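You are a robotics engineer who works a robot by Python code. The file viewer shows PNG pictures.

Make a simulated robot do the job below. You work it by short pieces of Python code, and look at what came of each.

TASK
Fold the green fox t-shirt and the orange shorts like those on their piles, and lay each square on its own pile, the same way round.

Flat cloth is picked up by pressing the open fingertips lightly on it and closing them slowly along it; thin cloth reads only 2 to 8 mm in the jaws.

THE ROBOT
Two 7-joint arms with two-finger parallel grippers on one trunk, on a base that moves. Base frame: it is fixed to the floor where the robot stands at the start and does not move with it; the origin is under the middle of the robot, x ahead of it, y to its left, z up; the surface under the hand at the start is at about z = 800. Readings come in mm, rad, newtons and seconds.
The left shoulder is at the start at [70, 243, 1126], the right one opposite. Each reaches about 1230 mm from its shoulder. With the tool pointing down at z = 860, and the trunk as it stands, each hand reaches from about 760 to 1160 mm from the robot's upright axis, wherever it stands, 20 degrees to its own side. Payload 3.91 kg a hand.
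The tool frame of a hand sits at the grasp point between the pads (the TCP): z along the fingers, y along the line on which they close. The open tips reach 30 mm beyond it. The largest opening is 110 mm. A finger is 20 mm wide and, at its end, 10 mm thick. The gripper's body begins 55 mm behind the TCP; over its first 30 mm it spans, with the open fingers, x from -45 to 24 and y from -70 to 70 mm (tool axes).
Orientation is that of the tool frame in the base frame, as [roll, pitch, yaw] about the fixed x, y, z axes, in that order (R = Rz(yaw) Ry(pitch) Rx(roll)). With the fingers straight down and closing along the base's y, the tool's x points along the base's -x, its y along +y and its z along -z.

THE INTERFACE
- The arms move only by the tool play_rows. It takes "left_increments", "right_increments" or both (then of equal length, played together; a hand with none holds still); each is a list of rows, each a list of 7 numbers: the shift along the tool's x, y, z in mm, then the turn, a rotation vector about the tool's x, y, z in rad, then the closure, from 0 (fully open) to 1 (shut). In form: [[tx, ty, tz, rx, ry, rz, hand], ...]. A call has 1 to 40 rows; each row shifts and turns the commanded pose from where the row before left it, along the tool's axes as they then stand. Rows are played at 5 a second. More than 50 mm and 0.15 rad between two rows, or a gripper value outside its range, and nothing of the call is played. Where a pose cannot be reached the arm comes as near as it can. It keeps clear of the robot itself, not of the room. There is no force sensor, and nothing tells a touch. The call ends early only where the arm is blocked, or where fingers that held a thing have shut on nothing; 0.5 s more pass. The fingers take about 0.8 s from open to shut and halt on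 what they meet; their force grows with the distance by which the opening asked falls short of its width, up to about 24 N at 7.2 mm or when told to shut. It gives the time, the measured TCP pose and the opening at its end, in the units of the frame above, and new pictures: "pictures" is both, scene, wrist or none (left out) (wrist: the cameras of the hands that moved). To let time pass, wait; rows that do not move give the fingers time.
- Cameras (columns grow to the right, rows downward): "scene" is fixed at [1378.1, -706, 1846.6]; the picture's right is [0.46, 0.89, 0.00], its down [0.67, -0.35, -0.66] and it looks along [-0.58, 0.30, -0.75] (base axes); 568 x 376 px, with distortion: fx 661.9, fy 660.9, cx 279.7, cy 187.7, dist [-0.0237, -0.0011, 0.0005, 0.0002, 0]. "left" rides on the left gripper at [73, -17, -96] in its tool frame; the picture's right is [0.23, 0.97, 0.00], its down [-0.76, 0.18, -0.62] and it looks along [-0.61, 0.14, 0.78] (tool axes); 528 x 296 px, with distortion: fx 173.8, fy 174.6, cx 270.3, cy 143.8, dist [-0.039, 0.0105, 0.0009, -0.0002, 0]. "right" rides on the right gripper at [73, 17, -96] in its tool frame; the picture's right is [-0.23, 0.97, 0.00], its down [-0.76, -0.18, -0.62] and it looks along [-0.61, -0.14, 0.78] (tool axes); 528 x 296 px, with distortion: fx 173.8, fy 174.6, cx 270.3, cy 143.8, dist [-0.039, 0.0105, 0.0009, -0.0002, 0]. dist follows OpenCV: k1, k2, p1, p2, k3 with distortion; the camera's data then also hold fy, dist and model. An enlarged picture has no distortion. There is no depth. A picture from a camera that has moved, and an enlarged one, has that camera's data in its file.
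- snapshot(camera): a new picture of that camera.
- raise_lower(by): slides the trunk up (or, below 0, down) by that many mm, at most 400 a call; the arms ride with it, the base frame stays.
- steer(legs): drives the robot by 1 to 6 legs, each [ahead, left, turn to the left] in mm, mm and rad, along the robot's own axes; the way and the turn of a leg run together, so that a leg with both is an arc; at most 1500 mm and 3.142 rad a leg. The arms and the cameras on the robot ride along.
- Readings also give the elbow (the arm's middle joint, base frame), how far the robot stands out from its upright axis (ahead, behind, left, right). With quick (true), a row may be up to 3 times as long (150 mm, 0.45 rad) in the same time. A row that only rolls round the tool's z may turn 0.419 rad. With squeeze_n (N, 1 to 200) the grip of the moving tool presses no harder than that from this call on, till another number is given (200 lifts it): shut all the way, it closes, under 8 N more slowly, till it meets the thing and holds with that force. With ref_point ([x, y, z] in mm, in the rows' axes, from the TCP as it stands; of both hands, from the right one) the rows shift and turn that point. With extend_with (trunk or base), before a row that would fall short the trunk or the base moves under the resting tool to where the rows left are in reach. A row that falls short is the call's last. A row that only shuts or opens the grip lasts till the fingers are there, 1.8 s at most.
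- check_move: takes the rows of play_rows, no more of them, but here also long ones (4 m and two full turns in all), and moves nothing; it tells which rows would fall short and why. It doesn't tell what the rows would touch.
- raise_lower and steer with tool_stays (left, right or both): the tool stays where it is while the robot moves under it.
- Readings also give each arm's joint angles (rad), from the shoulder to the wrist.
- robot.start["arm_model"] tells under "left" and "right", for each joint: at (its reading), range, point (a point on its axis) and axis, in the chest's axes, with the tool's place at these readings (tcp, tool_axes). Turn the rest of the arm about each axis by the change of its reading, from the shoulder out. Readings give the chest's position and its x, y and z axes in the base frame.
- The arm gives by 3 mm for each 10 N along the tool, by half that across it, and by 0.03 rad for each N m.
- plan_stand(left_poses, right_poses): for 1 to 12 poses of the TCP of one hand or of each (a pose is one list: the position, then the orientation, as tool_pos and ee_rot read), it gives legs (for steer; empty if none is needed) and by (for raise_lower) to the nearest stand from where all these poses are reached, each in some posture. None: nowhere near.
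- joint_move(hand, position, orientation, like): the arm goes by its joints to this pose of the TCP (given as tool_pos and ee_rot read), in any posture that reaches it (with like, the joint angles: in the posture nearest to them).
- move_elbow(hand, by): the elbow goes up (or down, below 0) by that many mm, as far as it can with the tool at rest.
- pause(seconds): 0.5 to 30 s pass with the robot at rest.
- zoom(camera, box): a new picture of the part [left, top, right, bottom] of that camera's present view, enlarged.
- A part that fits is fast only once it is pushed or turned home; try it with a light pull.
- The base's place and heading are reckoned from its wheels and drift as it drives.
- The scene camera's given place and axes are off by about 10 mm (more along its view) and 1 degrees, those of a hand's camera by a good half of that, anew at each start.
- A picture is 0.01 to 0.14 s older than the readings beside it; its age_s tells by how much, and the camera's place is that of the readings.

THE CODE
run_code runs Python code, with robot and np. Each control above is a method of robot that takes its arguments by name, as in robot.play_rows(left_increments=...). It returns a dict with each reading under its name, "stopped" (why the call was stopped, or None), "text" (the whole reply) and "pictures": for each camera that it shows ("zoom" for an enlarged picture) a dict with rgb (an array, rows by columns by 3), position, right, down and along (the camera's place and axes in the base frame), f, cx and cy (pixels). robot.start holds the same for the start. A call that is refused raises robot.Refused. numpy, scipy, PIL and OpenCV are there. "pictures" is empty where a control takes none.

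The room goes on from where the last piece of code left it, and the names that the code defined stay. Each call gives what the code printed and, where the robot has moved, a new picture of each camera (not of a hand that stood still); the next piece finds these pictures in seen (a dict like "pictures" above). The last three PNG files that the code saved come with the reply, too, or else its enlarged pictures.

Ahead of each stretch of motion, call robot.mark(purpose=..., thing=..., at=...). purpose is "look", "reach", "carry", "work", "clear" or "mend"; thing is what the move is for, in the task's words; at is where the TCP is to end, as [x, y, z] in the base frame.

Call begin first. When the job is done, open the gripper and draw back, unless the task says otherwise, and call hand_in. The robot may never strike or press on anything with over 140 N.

Request:
begin()

```text
The code runs in /workdir/runs/start0.
time: 0.0
left_tool_pos: [839.0, -11.4, 1079.6]
left_ee_rot: [3.14, 0.0, -3.14]
left_gripper_width: 109.9
left_joint angles: [1.728, 0.401, -1.513, 1.496, 1.702, -1.693, 1.108]
left_elbow: [576.0, 419.0, 1208.0]
right_tool_pos: [448.0, -633.5, 1138.5]
right_ee_rot: [3.138, 0.005, 3.142]
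right_gripper_width: 109.9
right_joint angles: [-1.152, 1.401, 1.658, 2.124, 1.782, -2.019, 0.429]
right_elbow: [19.0, -782.0, 1107.0]
trunk travel left (down, up): [-571.0, 369.0]
robot x, y, heading: [-2.6, -2.5, -0.001]
stands out: [900.0, 270.0, 500.0, 860.0]
chest position: [8.6, -4.5, 1125.4]
chest axes: [[1.0, 0.0002, -0.0076], [-0.0002, 1.0, 0.004], [0.0076, -0.004, 1.0]]
at 0 s; pictures: scene, right, left
```

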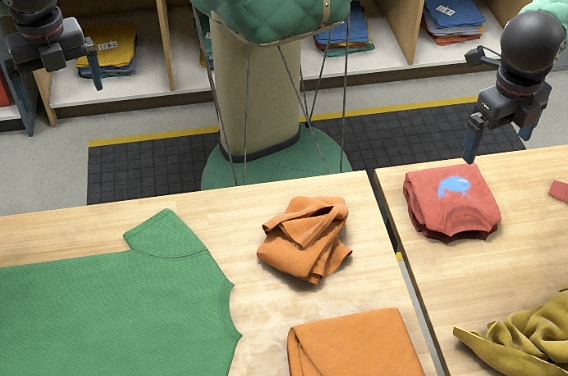

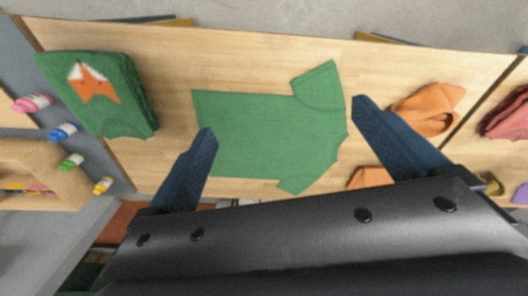

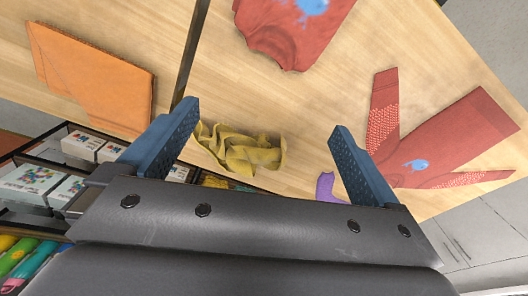

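```python
import numpy as np, cv2, json
from PIL import Image
print(robot.start.keys())
for k,v in robot.start['pictures'].items():
    print(k, {a:(b if a!='rgb' else b.shape) for a,b in v.items()})
print(robot.start['arm_model'])
def save(p,name,scale=1):
    im=Image.fromarray(p['rgb'])
    if scale!=1: im=im.resize((int(im.width*scale),int(im.height*scale)),Image.LANCZOS)
    im.save(name)
for k in ['scene','left','right']:
    save(robot.start['pictures'][k],k+'0.png',2.5)
```

```text
dict_keys(['stopped', 'text', 'time', 'left_tool_pos', 'left_ee_rot', 'left_gripper_width', 'left_joint angles', 'left_elbow', 'right_tool_pos', 'right_ee_rot', 'right_gripper_width', 'right_joint angles', 'right_elbow', 'trunk travel left (down, up)', 'robot x, y, heading', 'stands out', 'chest position', 'chest axes', 'pictures', 'arm_model'])
scene {'position': array([1378.1, -706. , 1846.6]), 'right': array([0.4621, 0.8868, 0.    ]), 'down': array([ 0.6685, -0.3483, -0.6571]), 'along': array([-0.5827,  0.3036, -0.7538]), 'f': 661.9, 'cx': 279.7, 'cy': 187.7, 'fy': 660.9, 'dist': array([-0.0237, -0.0011,  0.0005,  0.0002,  0.    ]), 'model': 'radial', 'age_s': 0.033, 'rgb': (376, 568, 3)}
right {'position': array([ 377. , -618. , 1234.7]), 'right': array([0.2259, 0.9742, 0.0042]), 'down': array([ 0.7592, -0.1788,  0.6258]), 'along': array([ 0.6104, -0.1383, -0.78  ]), 'f': 173.8, 'cx': 270.3, 'cy': 143.8, 'fy': 174.6, 'dist': array([-0.039 ,  0.0105,  0.0009, -0.0002,  0.    ]), 'model': 'radial', 'age_s': 0.02, 'rgb': (296, 528, 3)}
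left {'position': array([ 767.5,  -28.9, 1175.3]), 'right': array([-0.23  ,  0.9732,  0.0011]), 'down': array([0.7619, 0.1793, 0.6224]), 'along': array([ 0.6055,  0.144 , -0.7826]), 'f': 173.8, 'cx': 270.3, 'cy': 143.8, 'fy': 174.6, 'dist': array([-0.039 ,  0.0105,  0.0009, -0.0002,  0.    ]), 'model': 'radial', 'age_s': 0.034, 'rgb': (296, 528, 3)}
{'left': {'at': [1.72735, 0.4009, -1.5139, 1.49592, 1.70187, -1.69279, 1.10881], 'range': [[-1.15192, 2.96706], [-0.40143, 2.56563], [-2.56563, 2.56563], [0.03491, 2.51327], [-2.86234, 2.86234], [-2.00713, 2.00713], [-3.00197, 3.00197]], 'point': [[61.4, 160.3, 0.6], [61.4, 247.0, 0.2], [208.8, 310.4, 24.4], [566.6, 424.2, 85.3], [669.8, 299.5, 111.9], [819.7, -1.6, 157.5], [820.5, -2.0, 102.5]], 'axis': [[0.0, -1.0, 0.004], [-0.1634, 0.0039, 0.9866], [-0.9084, -0.3907, -0.1489], [0.185, -0.0563, -0.9811], [-0.4418, 0.887, -0.1343], [-0.8945, -0.447, -0.0099], [-0.0145, 0.007, 0.9999]], 'slides': [False, False, False, False, False, False, False], 'tcp': [822.5, -2.9, -32.5], 'tool_axes': [[-0.9999, -0.0015, -0.0145], [-0.0014, 1.0, -0.007], [0.0145, -0.007, -0.9999]]}, 'right': {'at': [-1.15262, 1.4008, 1.65806, 2.12459, 1.78181, -2.01865, 0.429], 'range': [[-1.15192, 2.96706], [-0.40143, 2.56563], [-2.56563, 2.56563], [0.03491, 2.51327], [-2.86234, 2.86234], [-2.00713, 2.00713], [-3.00197, 3.00197]], 'point': [[61.4, -151.4, 1.8], [61.4, -238.0, 2.2], [36.4, -398.0, -8.5], [9.9, -777.4, -15.5], [151.4, -751.5, 63.4], [426.6, -623.6, 215.4], [427.7, -623.9, 160.4]], 'axis': [[0.0, -1.0, 0.004], [-0.413, 0.0036, 0.9107], [-0.1541, -0.9859, -0.066], [-0.4897, 0.0182, 0.8717], [0.8109, 0.3768, 0.4477], [0.4158, -0.9094, 0.0123], [0.0199, -0.0044, -0.9998]], 'slides': [False, False, False, False, False, False, False], 'tcp': [430.4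, -624.5, 25.4], 'tool_axes': [[-0.9998, 0.0, -0.0199], [0.0, 1.0, -0.0044], [0.0199, -0.0044, -0.9998]]}}
at 0 s; pictures: scene0.png, left0.png, right0.png
```

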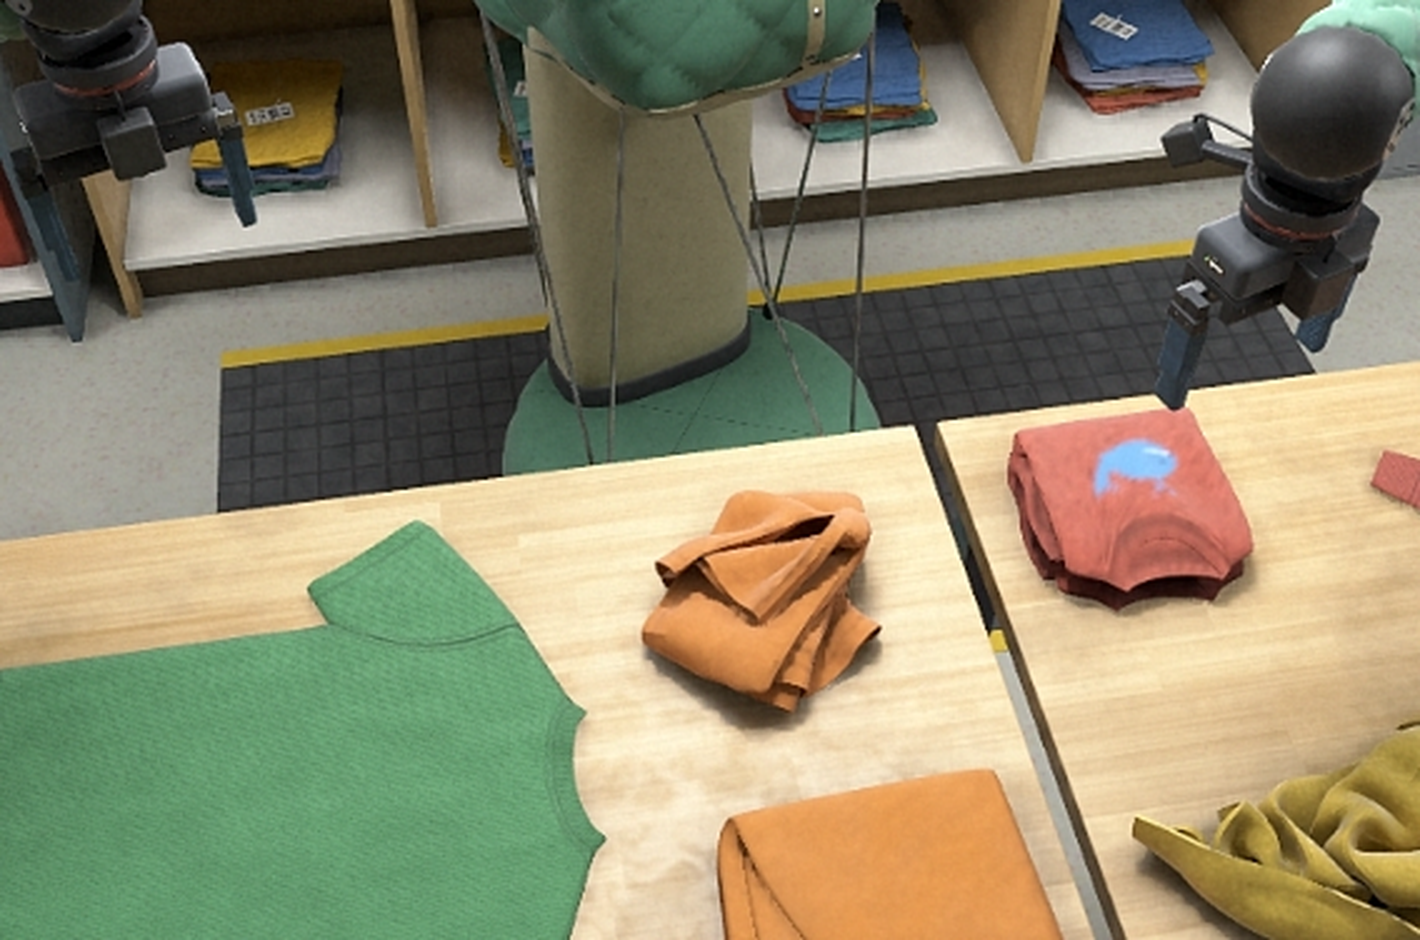

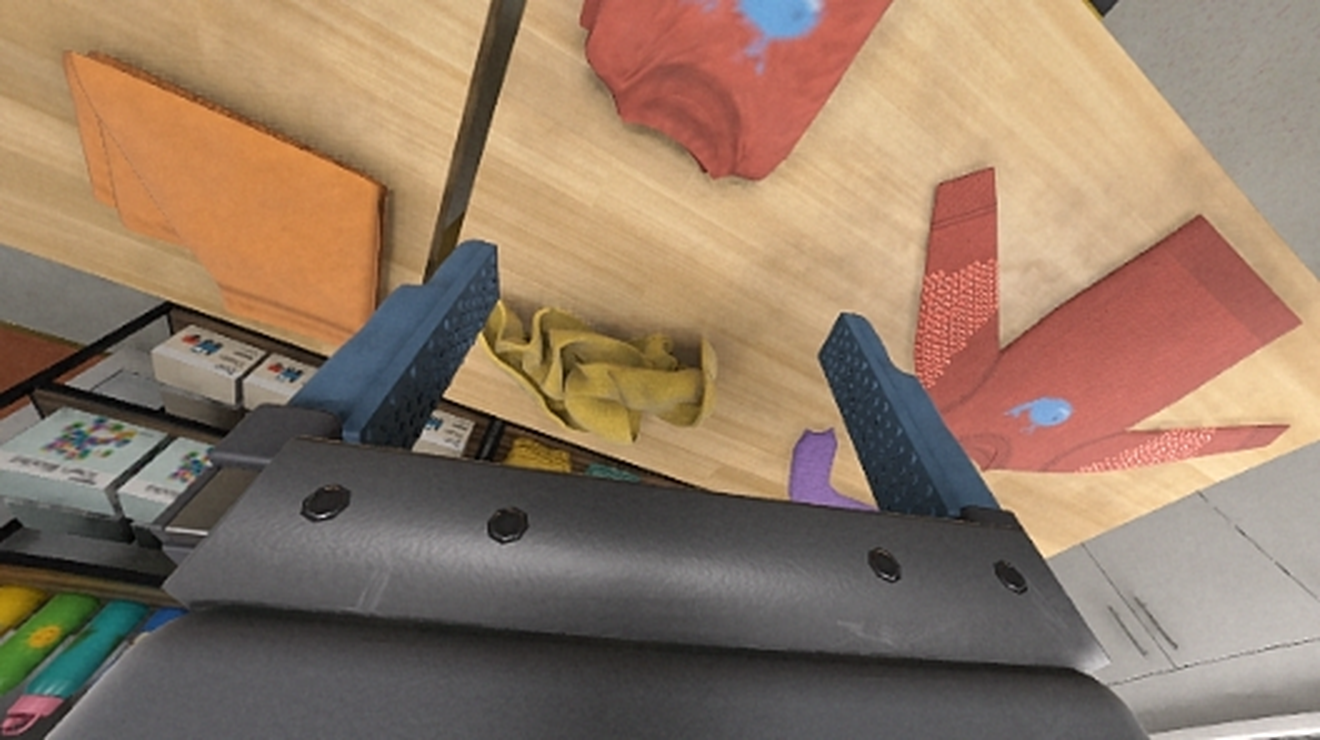

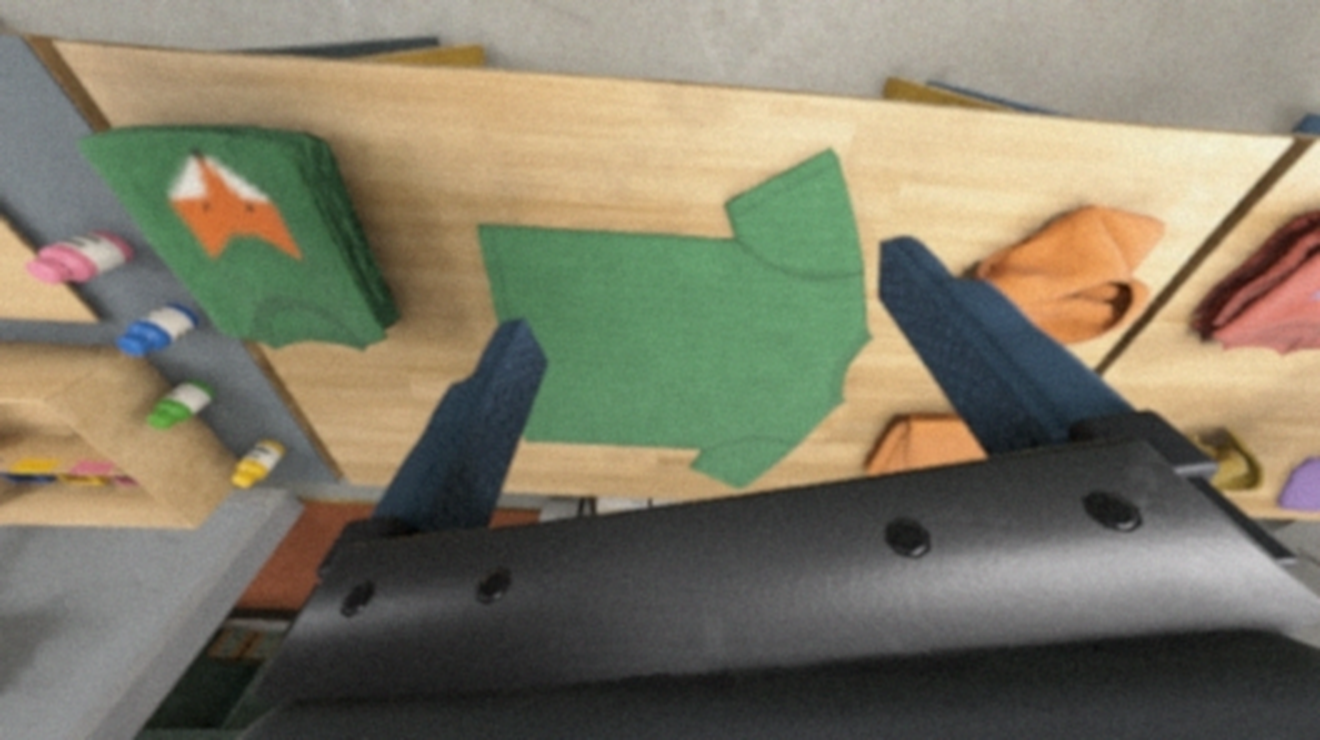

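```python
from scipy.spatial.transform import Rotation as Rot
def camK(p):
    return np.array([[p['f'],0,p['cx']],[0,p.get('fy',p['f']),p['cy']],[0,0,1.]]), np.array(p.get('dist',np.zeros(5)),float) if p.get('dist') is not None else np.zeros(5)
def camR(p): return np.stack([p['right'],p['down'],p['along']])
def proj(p,P):
    P=np.atleast_2d(np.array(P,float)); K,d=camK(p)
    Q=(P-p['position'])@camR(p).T
    z=np.maximum(Q[:,2],1e-6)
    x=Q[:,0]/z;y=Q[:,1]/z;r2=x*x+y*y
    k=1+d[0]*r2+d[1]*r2*r2+d[4]*r2**3
    xd=x*k+2*d[2]*x*y+d[3]*(r2+2*x*x); yd=y*k+d[2]*(r2+2*y*y)+2*d[3]*x*y
    uv=np.stack([K[0,0]*xd+K[0,2],K[1,1]*yd+K[1,2]],1)
    uv[(Q[:,2]<=1)|(r2>5)]=-1e4
    return uv
def ray(p,uv):
    K,d=camK(p); uv=np.atleast_2d(np.array(uv,float))
    n=cv2.undistortPointsIter(uv.reshape(-1,1,2),K,d,None,None,(cv2.TERM_CRITERIA_COUNT|cv2.TERM_CRITERIA_EPS,50,1e-9)).reshape(-1,2)
    D=np.c_[n,np.ones(len(n))]@camR(p)
    return D/np.linalg.norm(D,axis=1,keepdims=True)
def unproj(p,uv,z=800):
    D=ray(p,uv); t=(z-p['position'][2])/D[:,2]
    return p['position']+D*t[:,None]
def ortho(p,x0,x1,y0,y1,z=800,s=1.0,grid=100):
    # picture up = +x, picture left = +y
    H=int((x1-x0)*s);W=int((y1-y0)*s)
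    r,c=np.mgrid[0:H,0:W]
    P=np.stack([x1-r/s,y1-c/s,np.full(r.shape,z)],-1).reshape(-1,3)
    uv=proj(p,P).reshape(H,W,2).astype(np.float32)
    im=cv2.remap(p['rgb'],uv[...,0],uv[...,1],cv2.INTER_CUBIC)
    im=np.ascontiguousarray(im)
    if grid:
        ov=im.copy()
        for x in range(int(np.ceil(x0/grid)*grid),int(x1)+1,grid):
            rr=int((x1-x)*s); cv2.line(ov,(0,rr),(W,rr),(255,255,255),1); cv2.putText(im,str(x),(2,rr-2),0,0.4,(0,0,255),1);cv2.putText(ov,str(x),(2,rr-2),0,0.4,(0,0,255),1)
        for y in range(int(np.ceil(y0/grid)*grid),int(y1)+1,grid):
            cc=int((y1-y)*s); cv2.line(ov,(cc,0),(cc,H),(255,255,255),1); cv2.putText(im,str(y),(cc+2,12),0,0.4,(0,0,255),1);cv2.putText(ov,str(y),(cc+2,12),0,0.4,(0,0,255),1)
        im=cv2.addWeighted(im,0.65,ov,0.35,0)
    return im
P0=robot.start['pictures']
for k in ['scene','left','right']:
    Image.fromarray(ortho(P0[k],100,1500,-1500,600,s=0.7)).save('o_'+k+'.png')
```

```text
at 0 s; pictures: o_scene.png, o_left.png, o_right.png
```

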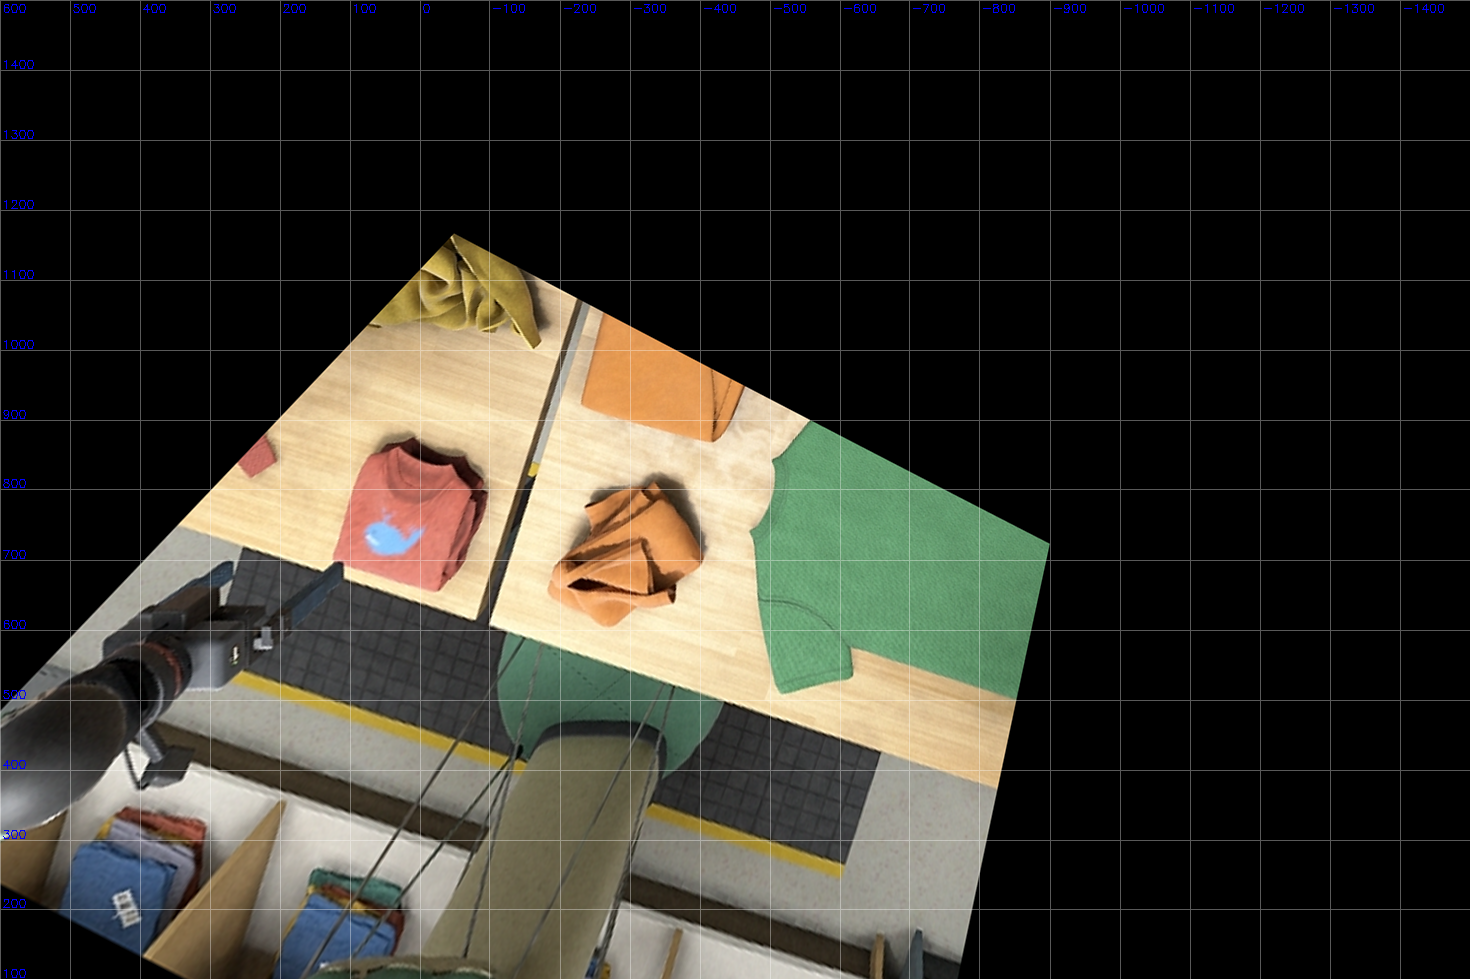

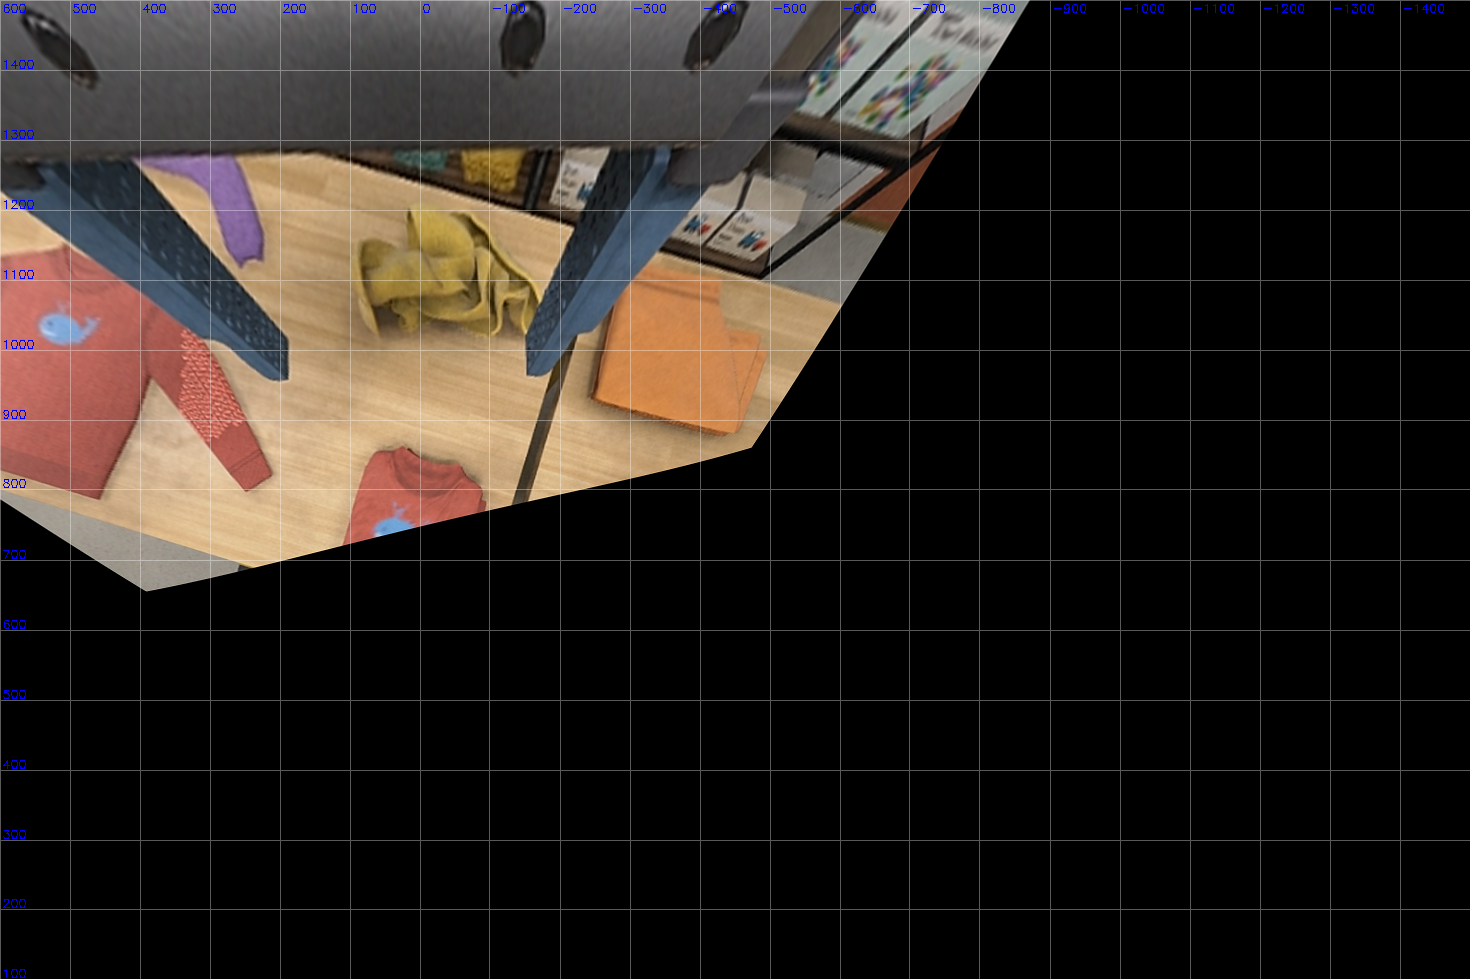

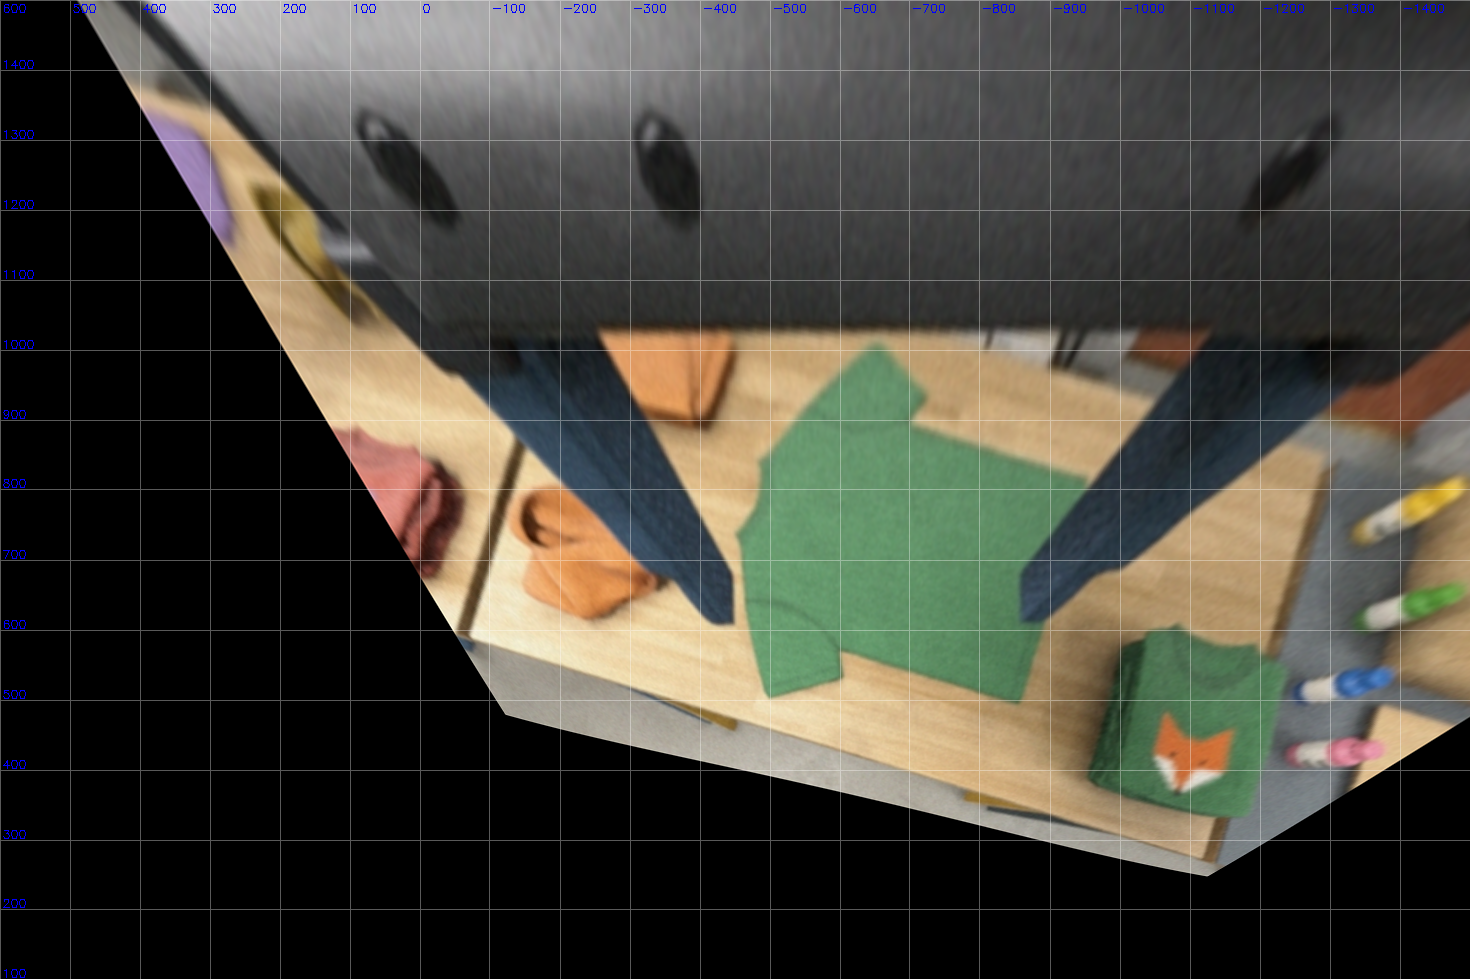

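```python
Z={}
Z['gp']=robot.zoom(camera='right',box=[20,35,180,155])['pictures']['zoom']
Z['op']=robot.zoom(camera='left',box=[15,10,175,150])['pictures']['zoom']
Z['os']=robot.zoom(camera='scene',box=[240,180,370,300])['pictures']['zoom']
for k in Z: print(k,{a:(b if a!='rgb' else b.shape) for a,b in Z[k].items()}); save(Z[k],'z_'+k+'.png',2)
```

```text
gp {'position': array([ 377. , -618. , 1234.7]), 'right': array([0.2259, 0.9742, 0.0042]), 'down': array([ 0.7592, -0.1788,  0.6258]), 'along': array([ 0.6104, -0.1383, -0.78  ]), 'f': 415.6, 'cx': 671.3, 'cy': 269.1, 'age_s': 0.02, 'rgb': (296, 528, 3)}
op {'position': array([ 767.5,  -28.9, 1175.3]), 'right': array([-0.23  ,  0.9732,  0.0011]), 'down': array([0.7619, 0.1793, 0.6224]), 'along': array([ 0.6055,  0.144 , -0.7826]), 'f': 355.4, 'cx': 574.1, 'cy': 283.5, 'age_s': 0.034, 'rgb': (296, 528, 3)}
os {'position': array([1378.1, -706. , 1846.6]), 'right': array([0.4621, 0.8868, 0.    ]), 'down': array([ 0.6685, -0.3483, -0.6571]), 'along': array([-0.5827,  0.3036, -0.7538]), 'f': 2072.3, 'cx': 204.7, 'cy': 24.2, 'age_s': 0.033, 'rgb': (377, 568, 3)}
at 0 s; pictures: z_gp.png, z_op.png, z_os.png
```

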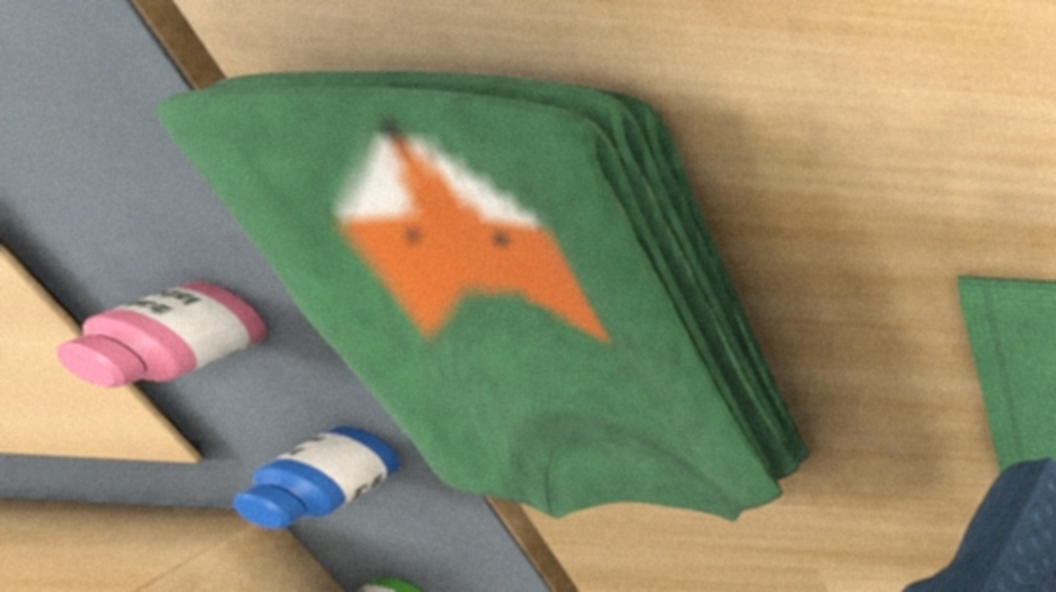

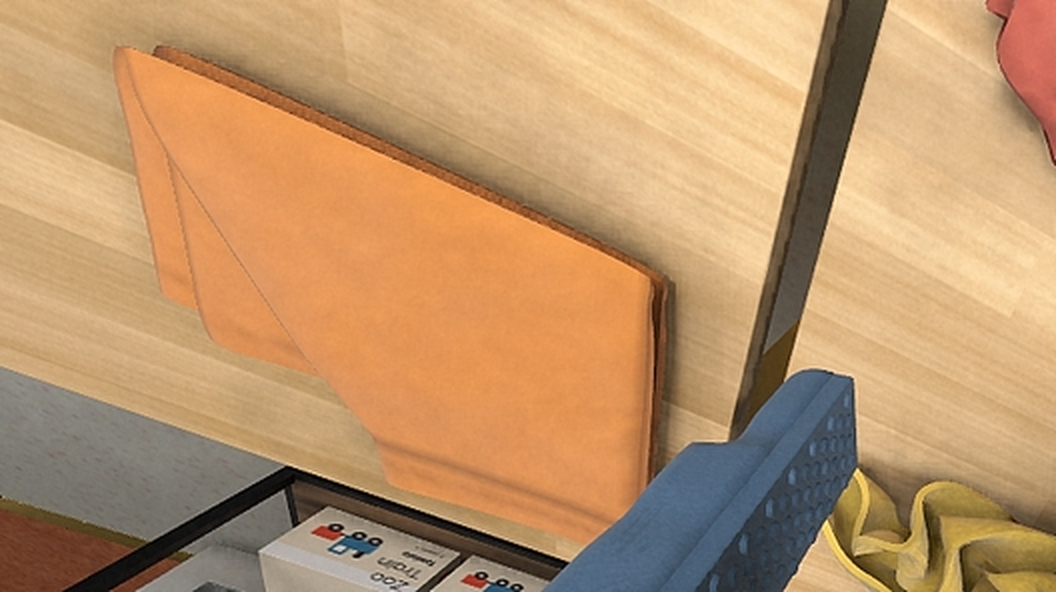

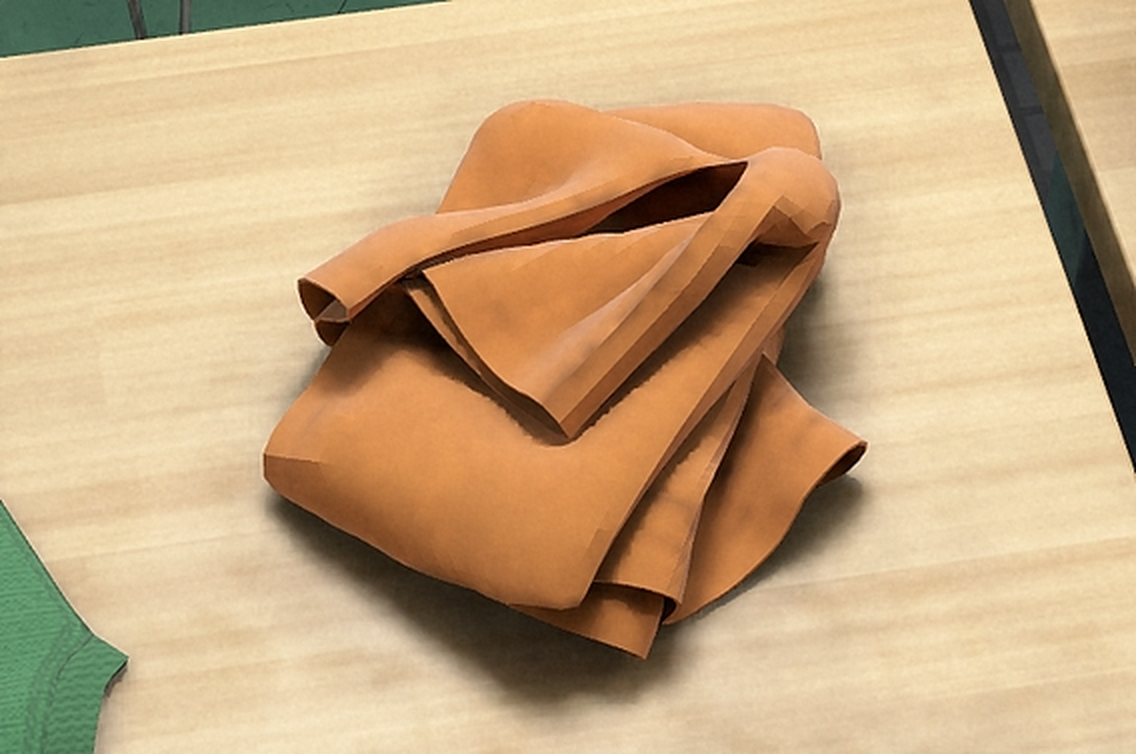

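```python
Z['op2']=robot.zoom(camera='scene',box=[280,285,440,376])['pictures']['zoom']
Z['op3']=robot.zoom(camera='left',box=[18,12,108,102])['pictures']['zoom']
Z['op4']=robot.zoom(camera='left',box=[80,60,170,140])['pictures']['zoom']
for k in ['op2','op3','op4']: save(Z[k],'z_'+k+'.png',2)
```

```text
at 0 s; pictures: z_op2.png, z_op3.png, z_op4.png
```

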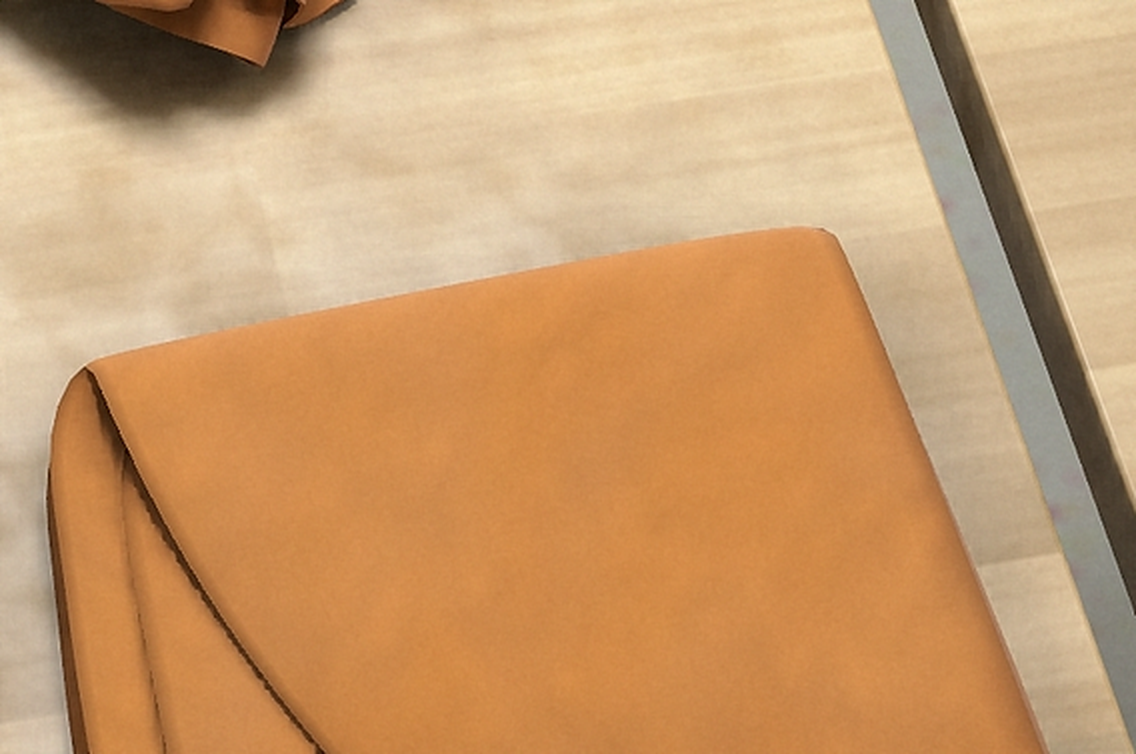

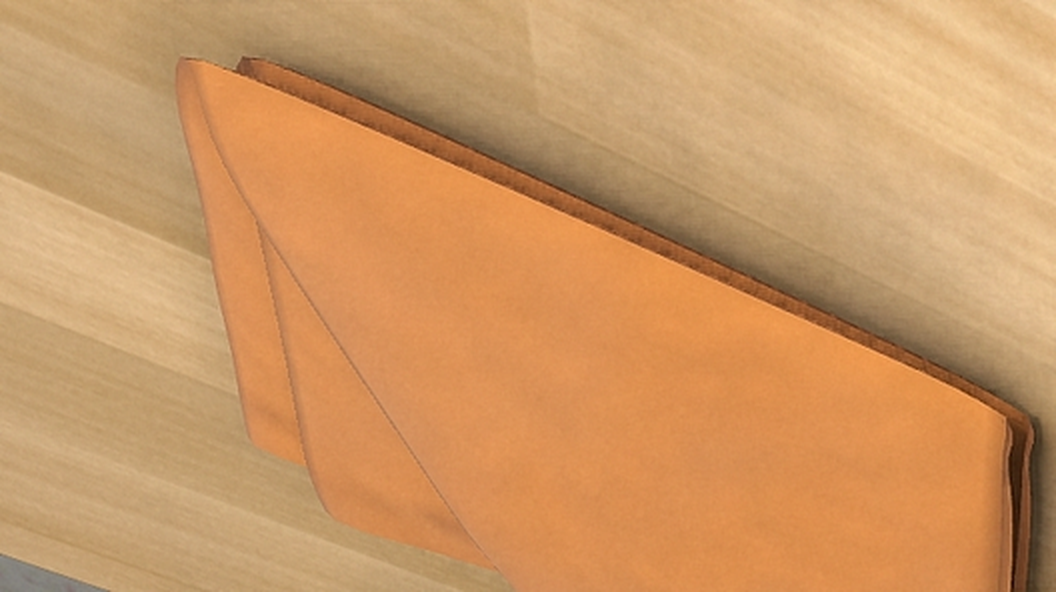

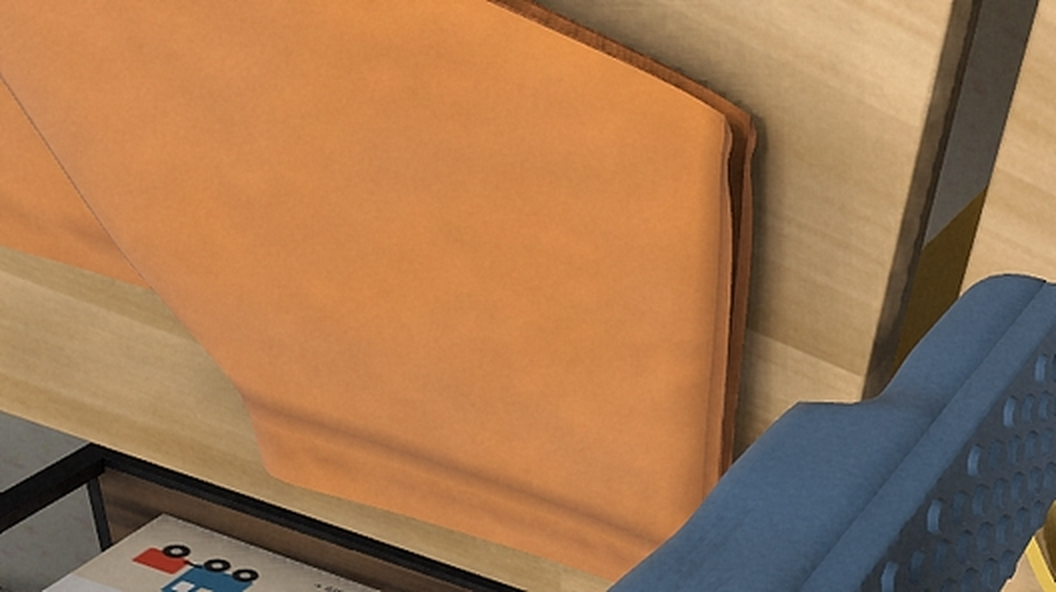

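```python
Z['op5']=robot.zoom(camera='right',box=[335,140,425,200])['pictures']['zoom']
Z['os2']=robot.zoom(camera='right',box=[380,75,480,145])['pictures']['zoom']
for k in ['op5','os2']: save(Z[k],'z_'+k+'.png',2)
Image.fromarray(ortho(Z['op'],820,1200,-560,-180,z=820,s=2.5,grid=50)).save('o_op.png')
```

```text
at 0 s; pictures: z_op5.png, z_os2.png, o_op.png
```

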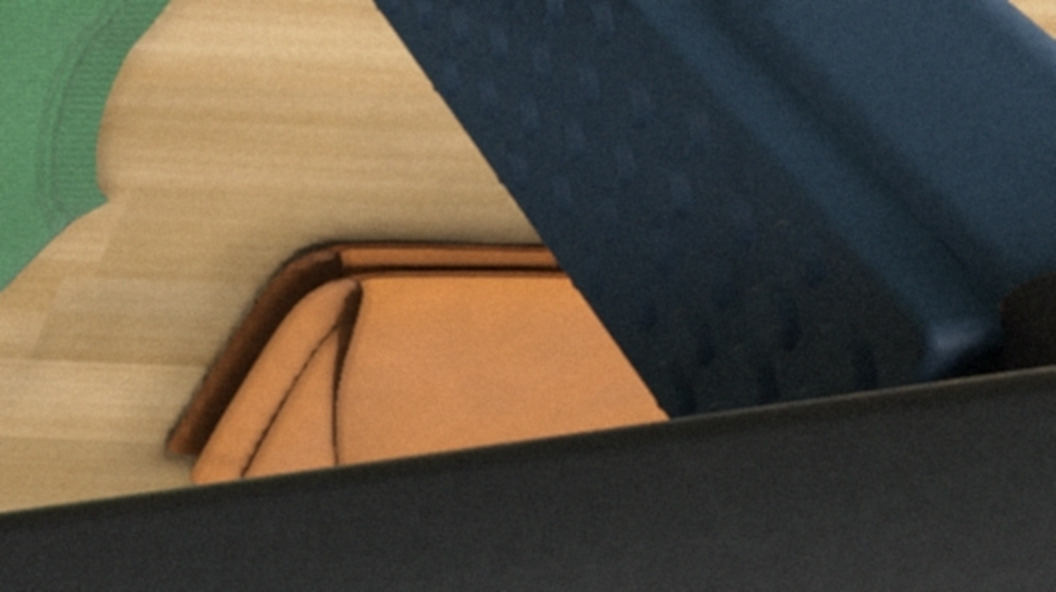

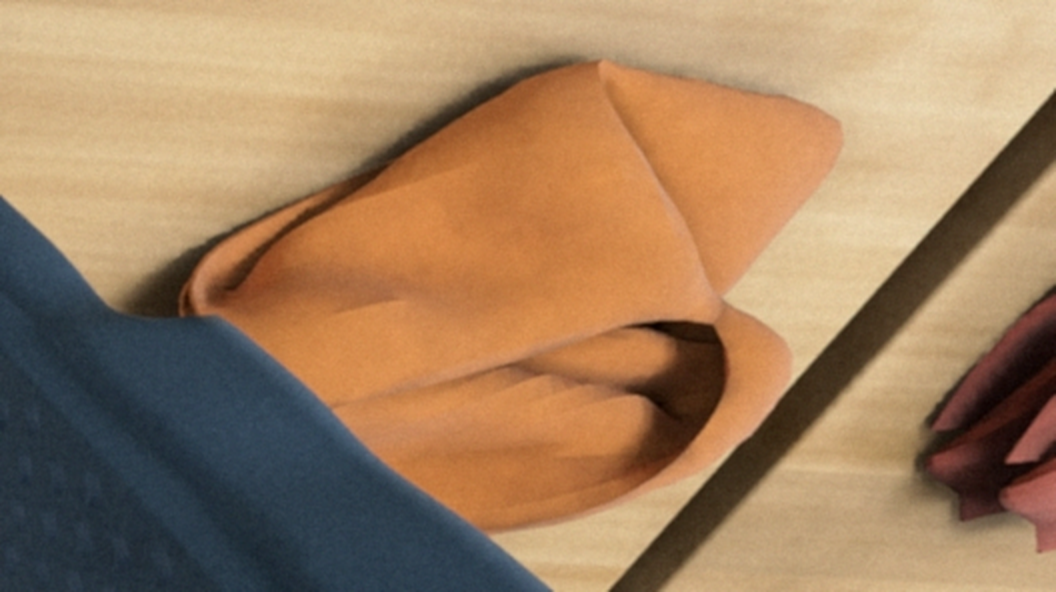

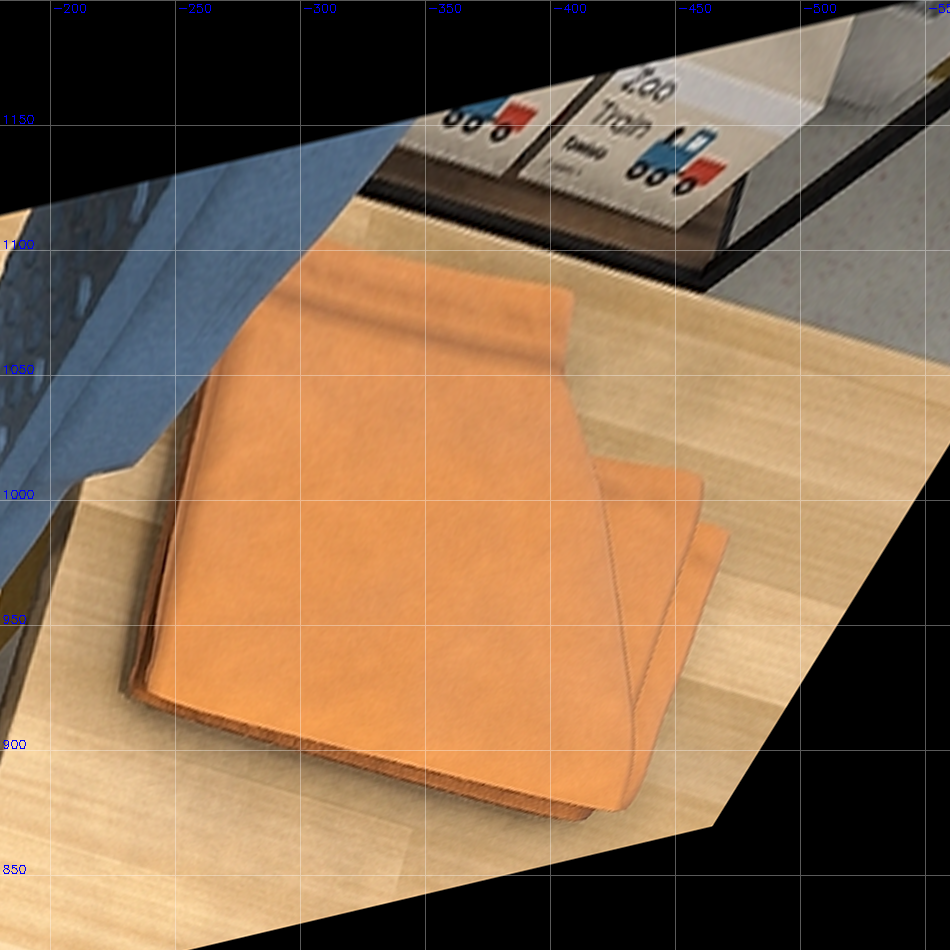

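```python
TH=np.radians(-17.6)
def Rz(a): return Rot.from_euler('z',a).as_matrix()
def toT(P): return np.array(P,float)@Rz(TH)
def toB(P): return np.array(P,float)@Rz(TH).T
ps=P0['scene']
print('plinth',toT(unproj(ps,np.array([[145,298],[520,256],[760,228],[1160,184]])/2.5,0)).round())
print('mat',toT(unproj(ps,np.array([[222,353],[1190,242]])/2.5,0)).round())
print('table edge',toT(unproj(ps,np.array([[0,540],[500,476],[917,426]])/2.5,800)).round())
def orthoT(p,u0,u1,v0,v1,z=800,s=1.0,grid=50,lab=True):
    H=int((u1-u0)*s);W=int((v1-v0)*s)
    r,c=np.mgrid[0:H,0:W]
    P=toB(np.stack([u1-r/s,v1-c/s,np.full(r.shape,z)],-1).reshape(-1,3))
    uv=proj(p,P).reshape(H,W,2).astype(np.float32)
    im=np.ascontiguousarray(cv2.remap(p['rgb'],uv[...,0],uv[...,1],cv2.INTER_CUBIC))
    return addgrid(im,u0,u1,v0,v1,s,grid) if grid else im
def addgrid(im,u0,u1,v0,v1,s,grid):
    H,W=im.shape[:2]; ov=im.copy()
    xs=range(int(np.ceil(u0/grid)*grid),int(u1)+1,grid); ys=range(int(np.ceil(v0/grid)*grid),int(v1)+1,grid)
    for x in xs: rr=int(round((u1-x)*s)); cv2.line(ov,(0,rr),(W,rr),(255,255,255),1)
    for y in ys: cc=int(round((v1-y)*s)); cv2.line(ov,(cc,0),(cc,H),(255,255,255),1)
    im=cv2.addWeighted(im,0.7,ov,0.3,0)
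    for x in xs: rr=int(round((u1-x)*s)); cv2.putText(im,str(x),(2,rr-2),0,0.42,(0,0,255),1,cv2.LINE_AA)
    for y in ys: cc=int(round((v1-y)*s)); cv2.putText(im,str(y),(cc+2,12),0,0.42,(0,0,255),1,cv2.LINE_AA)
    return im
Z['sh']=robot.zoom(camera='right',box=[170,45,370,205])['pictures']['zoom']
Image.fromarray(orthoT(Z['sh'],580,1220,-720,-130,s=1.6)).save('a.png')
Image.fromarray(orthoT(Z['gp'],560,960,-1100,-700,z=860,s=2.2)).save('b.png')
Z['sh2']=robot.zoom(camera='scene',box=[0,180,290,376])['pictures']['zoom']
Image.fromarray(orthoT(Z['sh2'],580,1220,-720,-130,s=1.6)).save('c.png')
```

```text
plinth [[-581. -807.    0.]
 [-576. -192.    0.]
 [-577.  216.    0.]
 [-572.  929.    0.]]
mat [[-429. -680.    0.]
 [-418.  924.    0.]]
table edge [[ 606. -672.  800.]
 [ 607. -265.  800.]
 [ 612.   94.  800.]]
at 0 s; pictures: a.png, b.png, c.png
```

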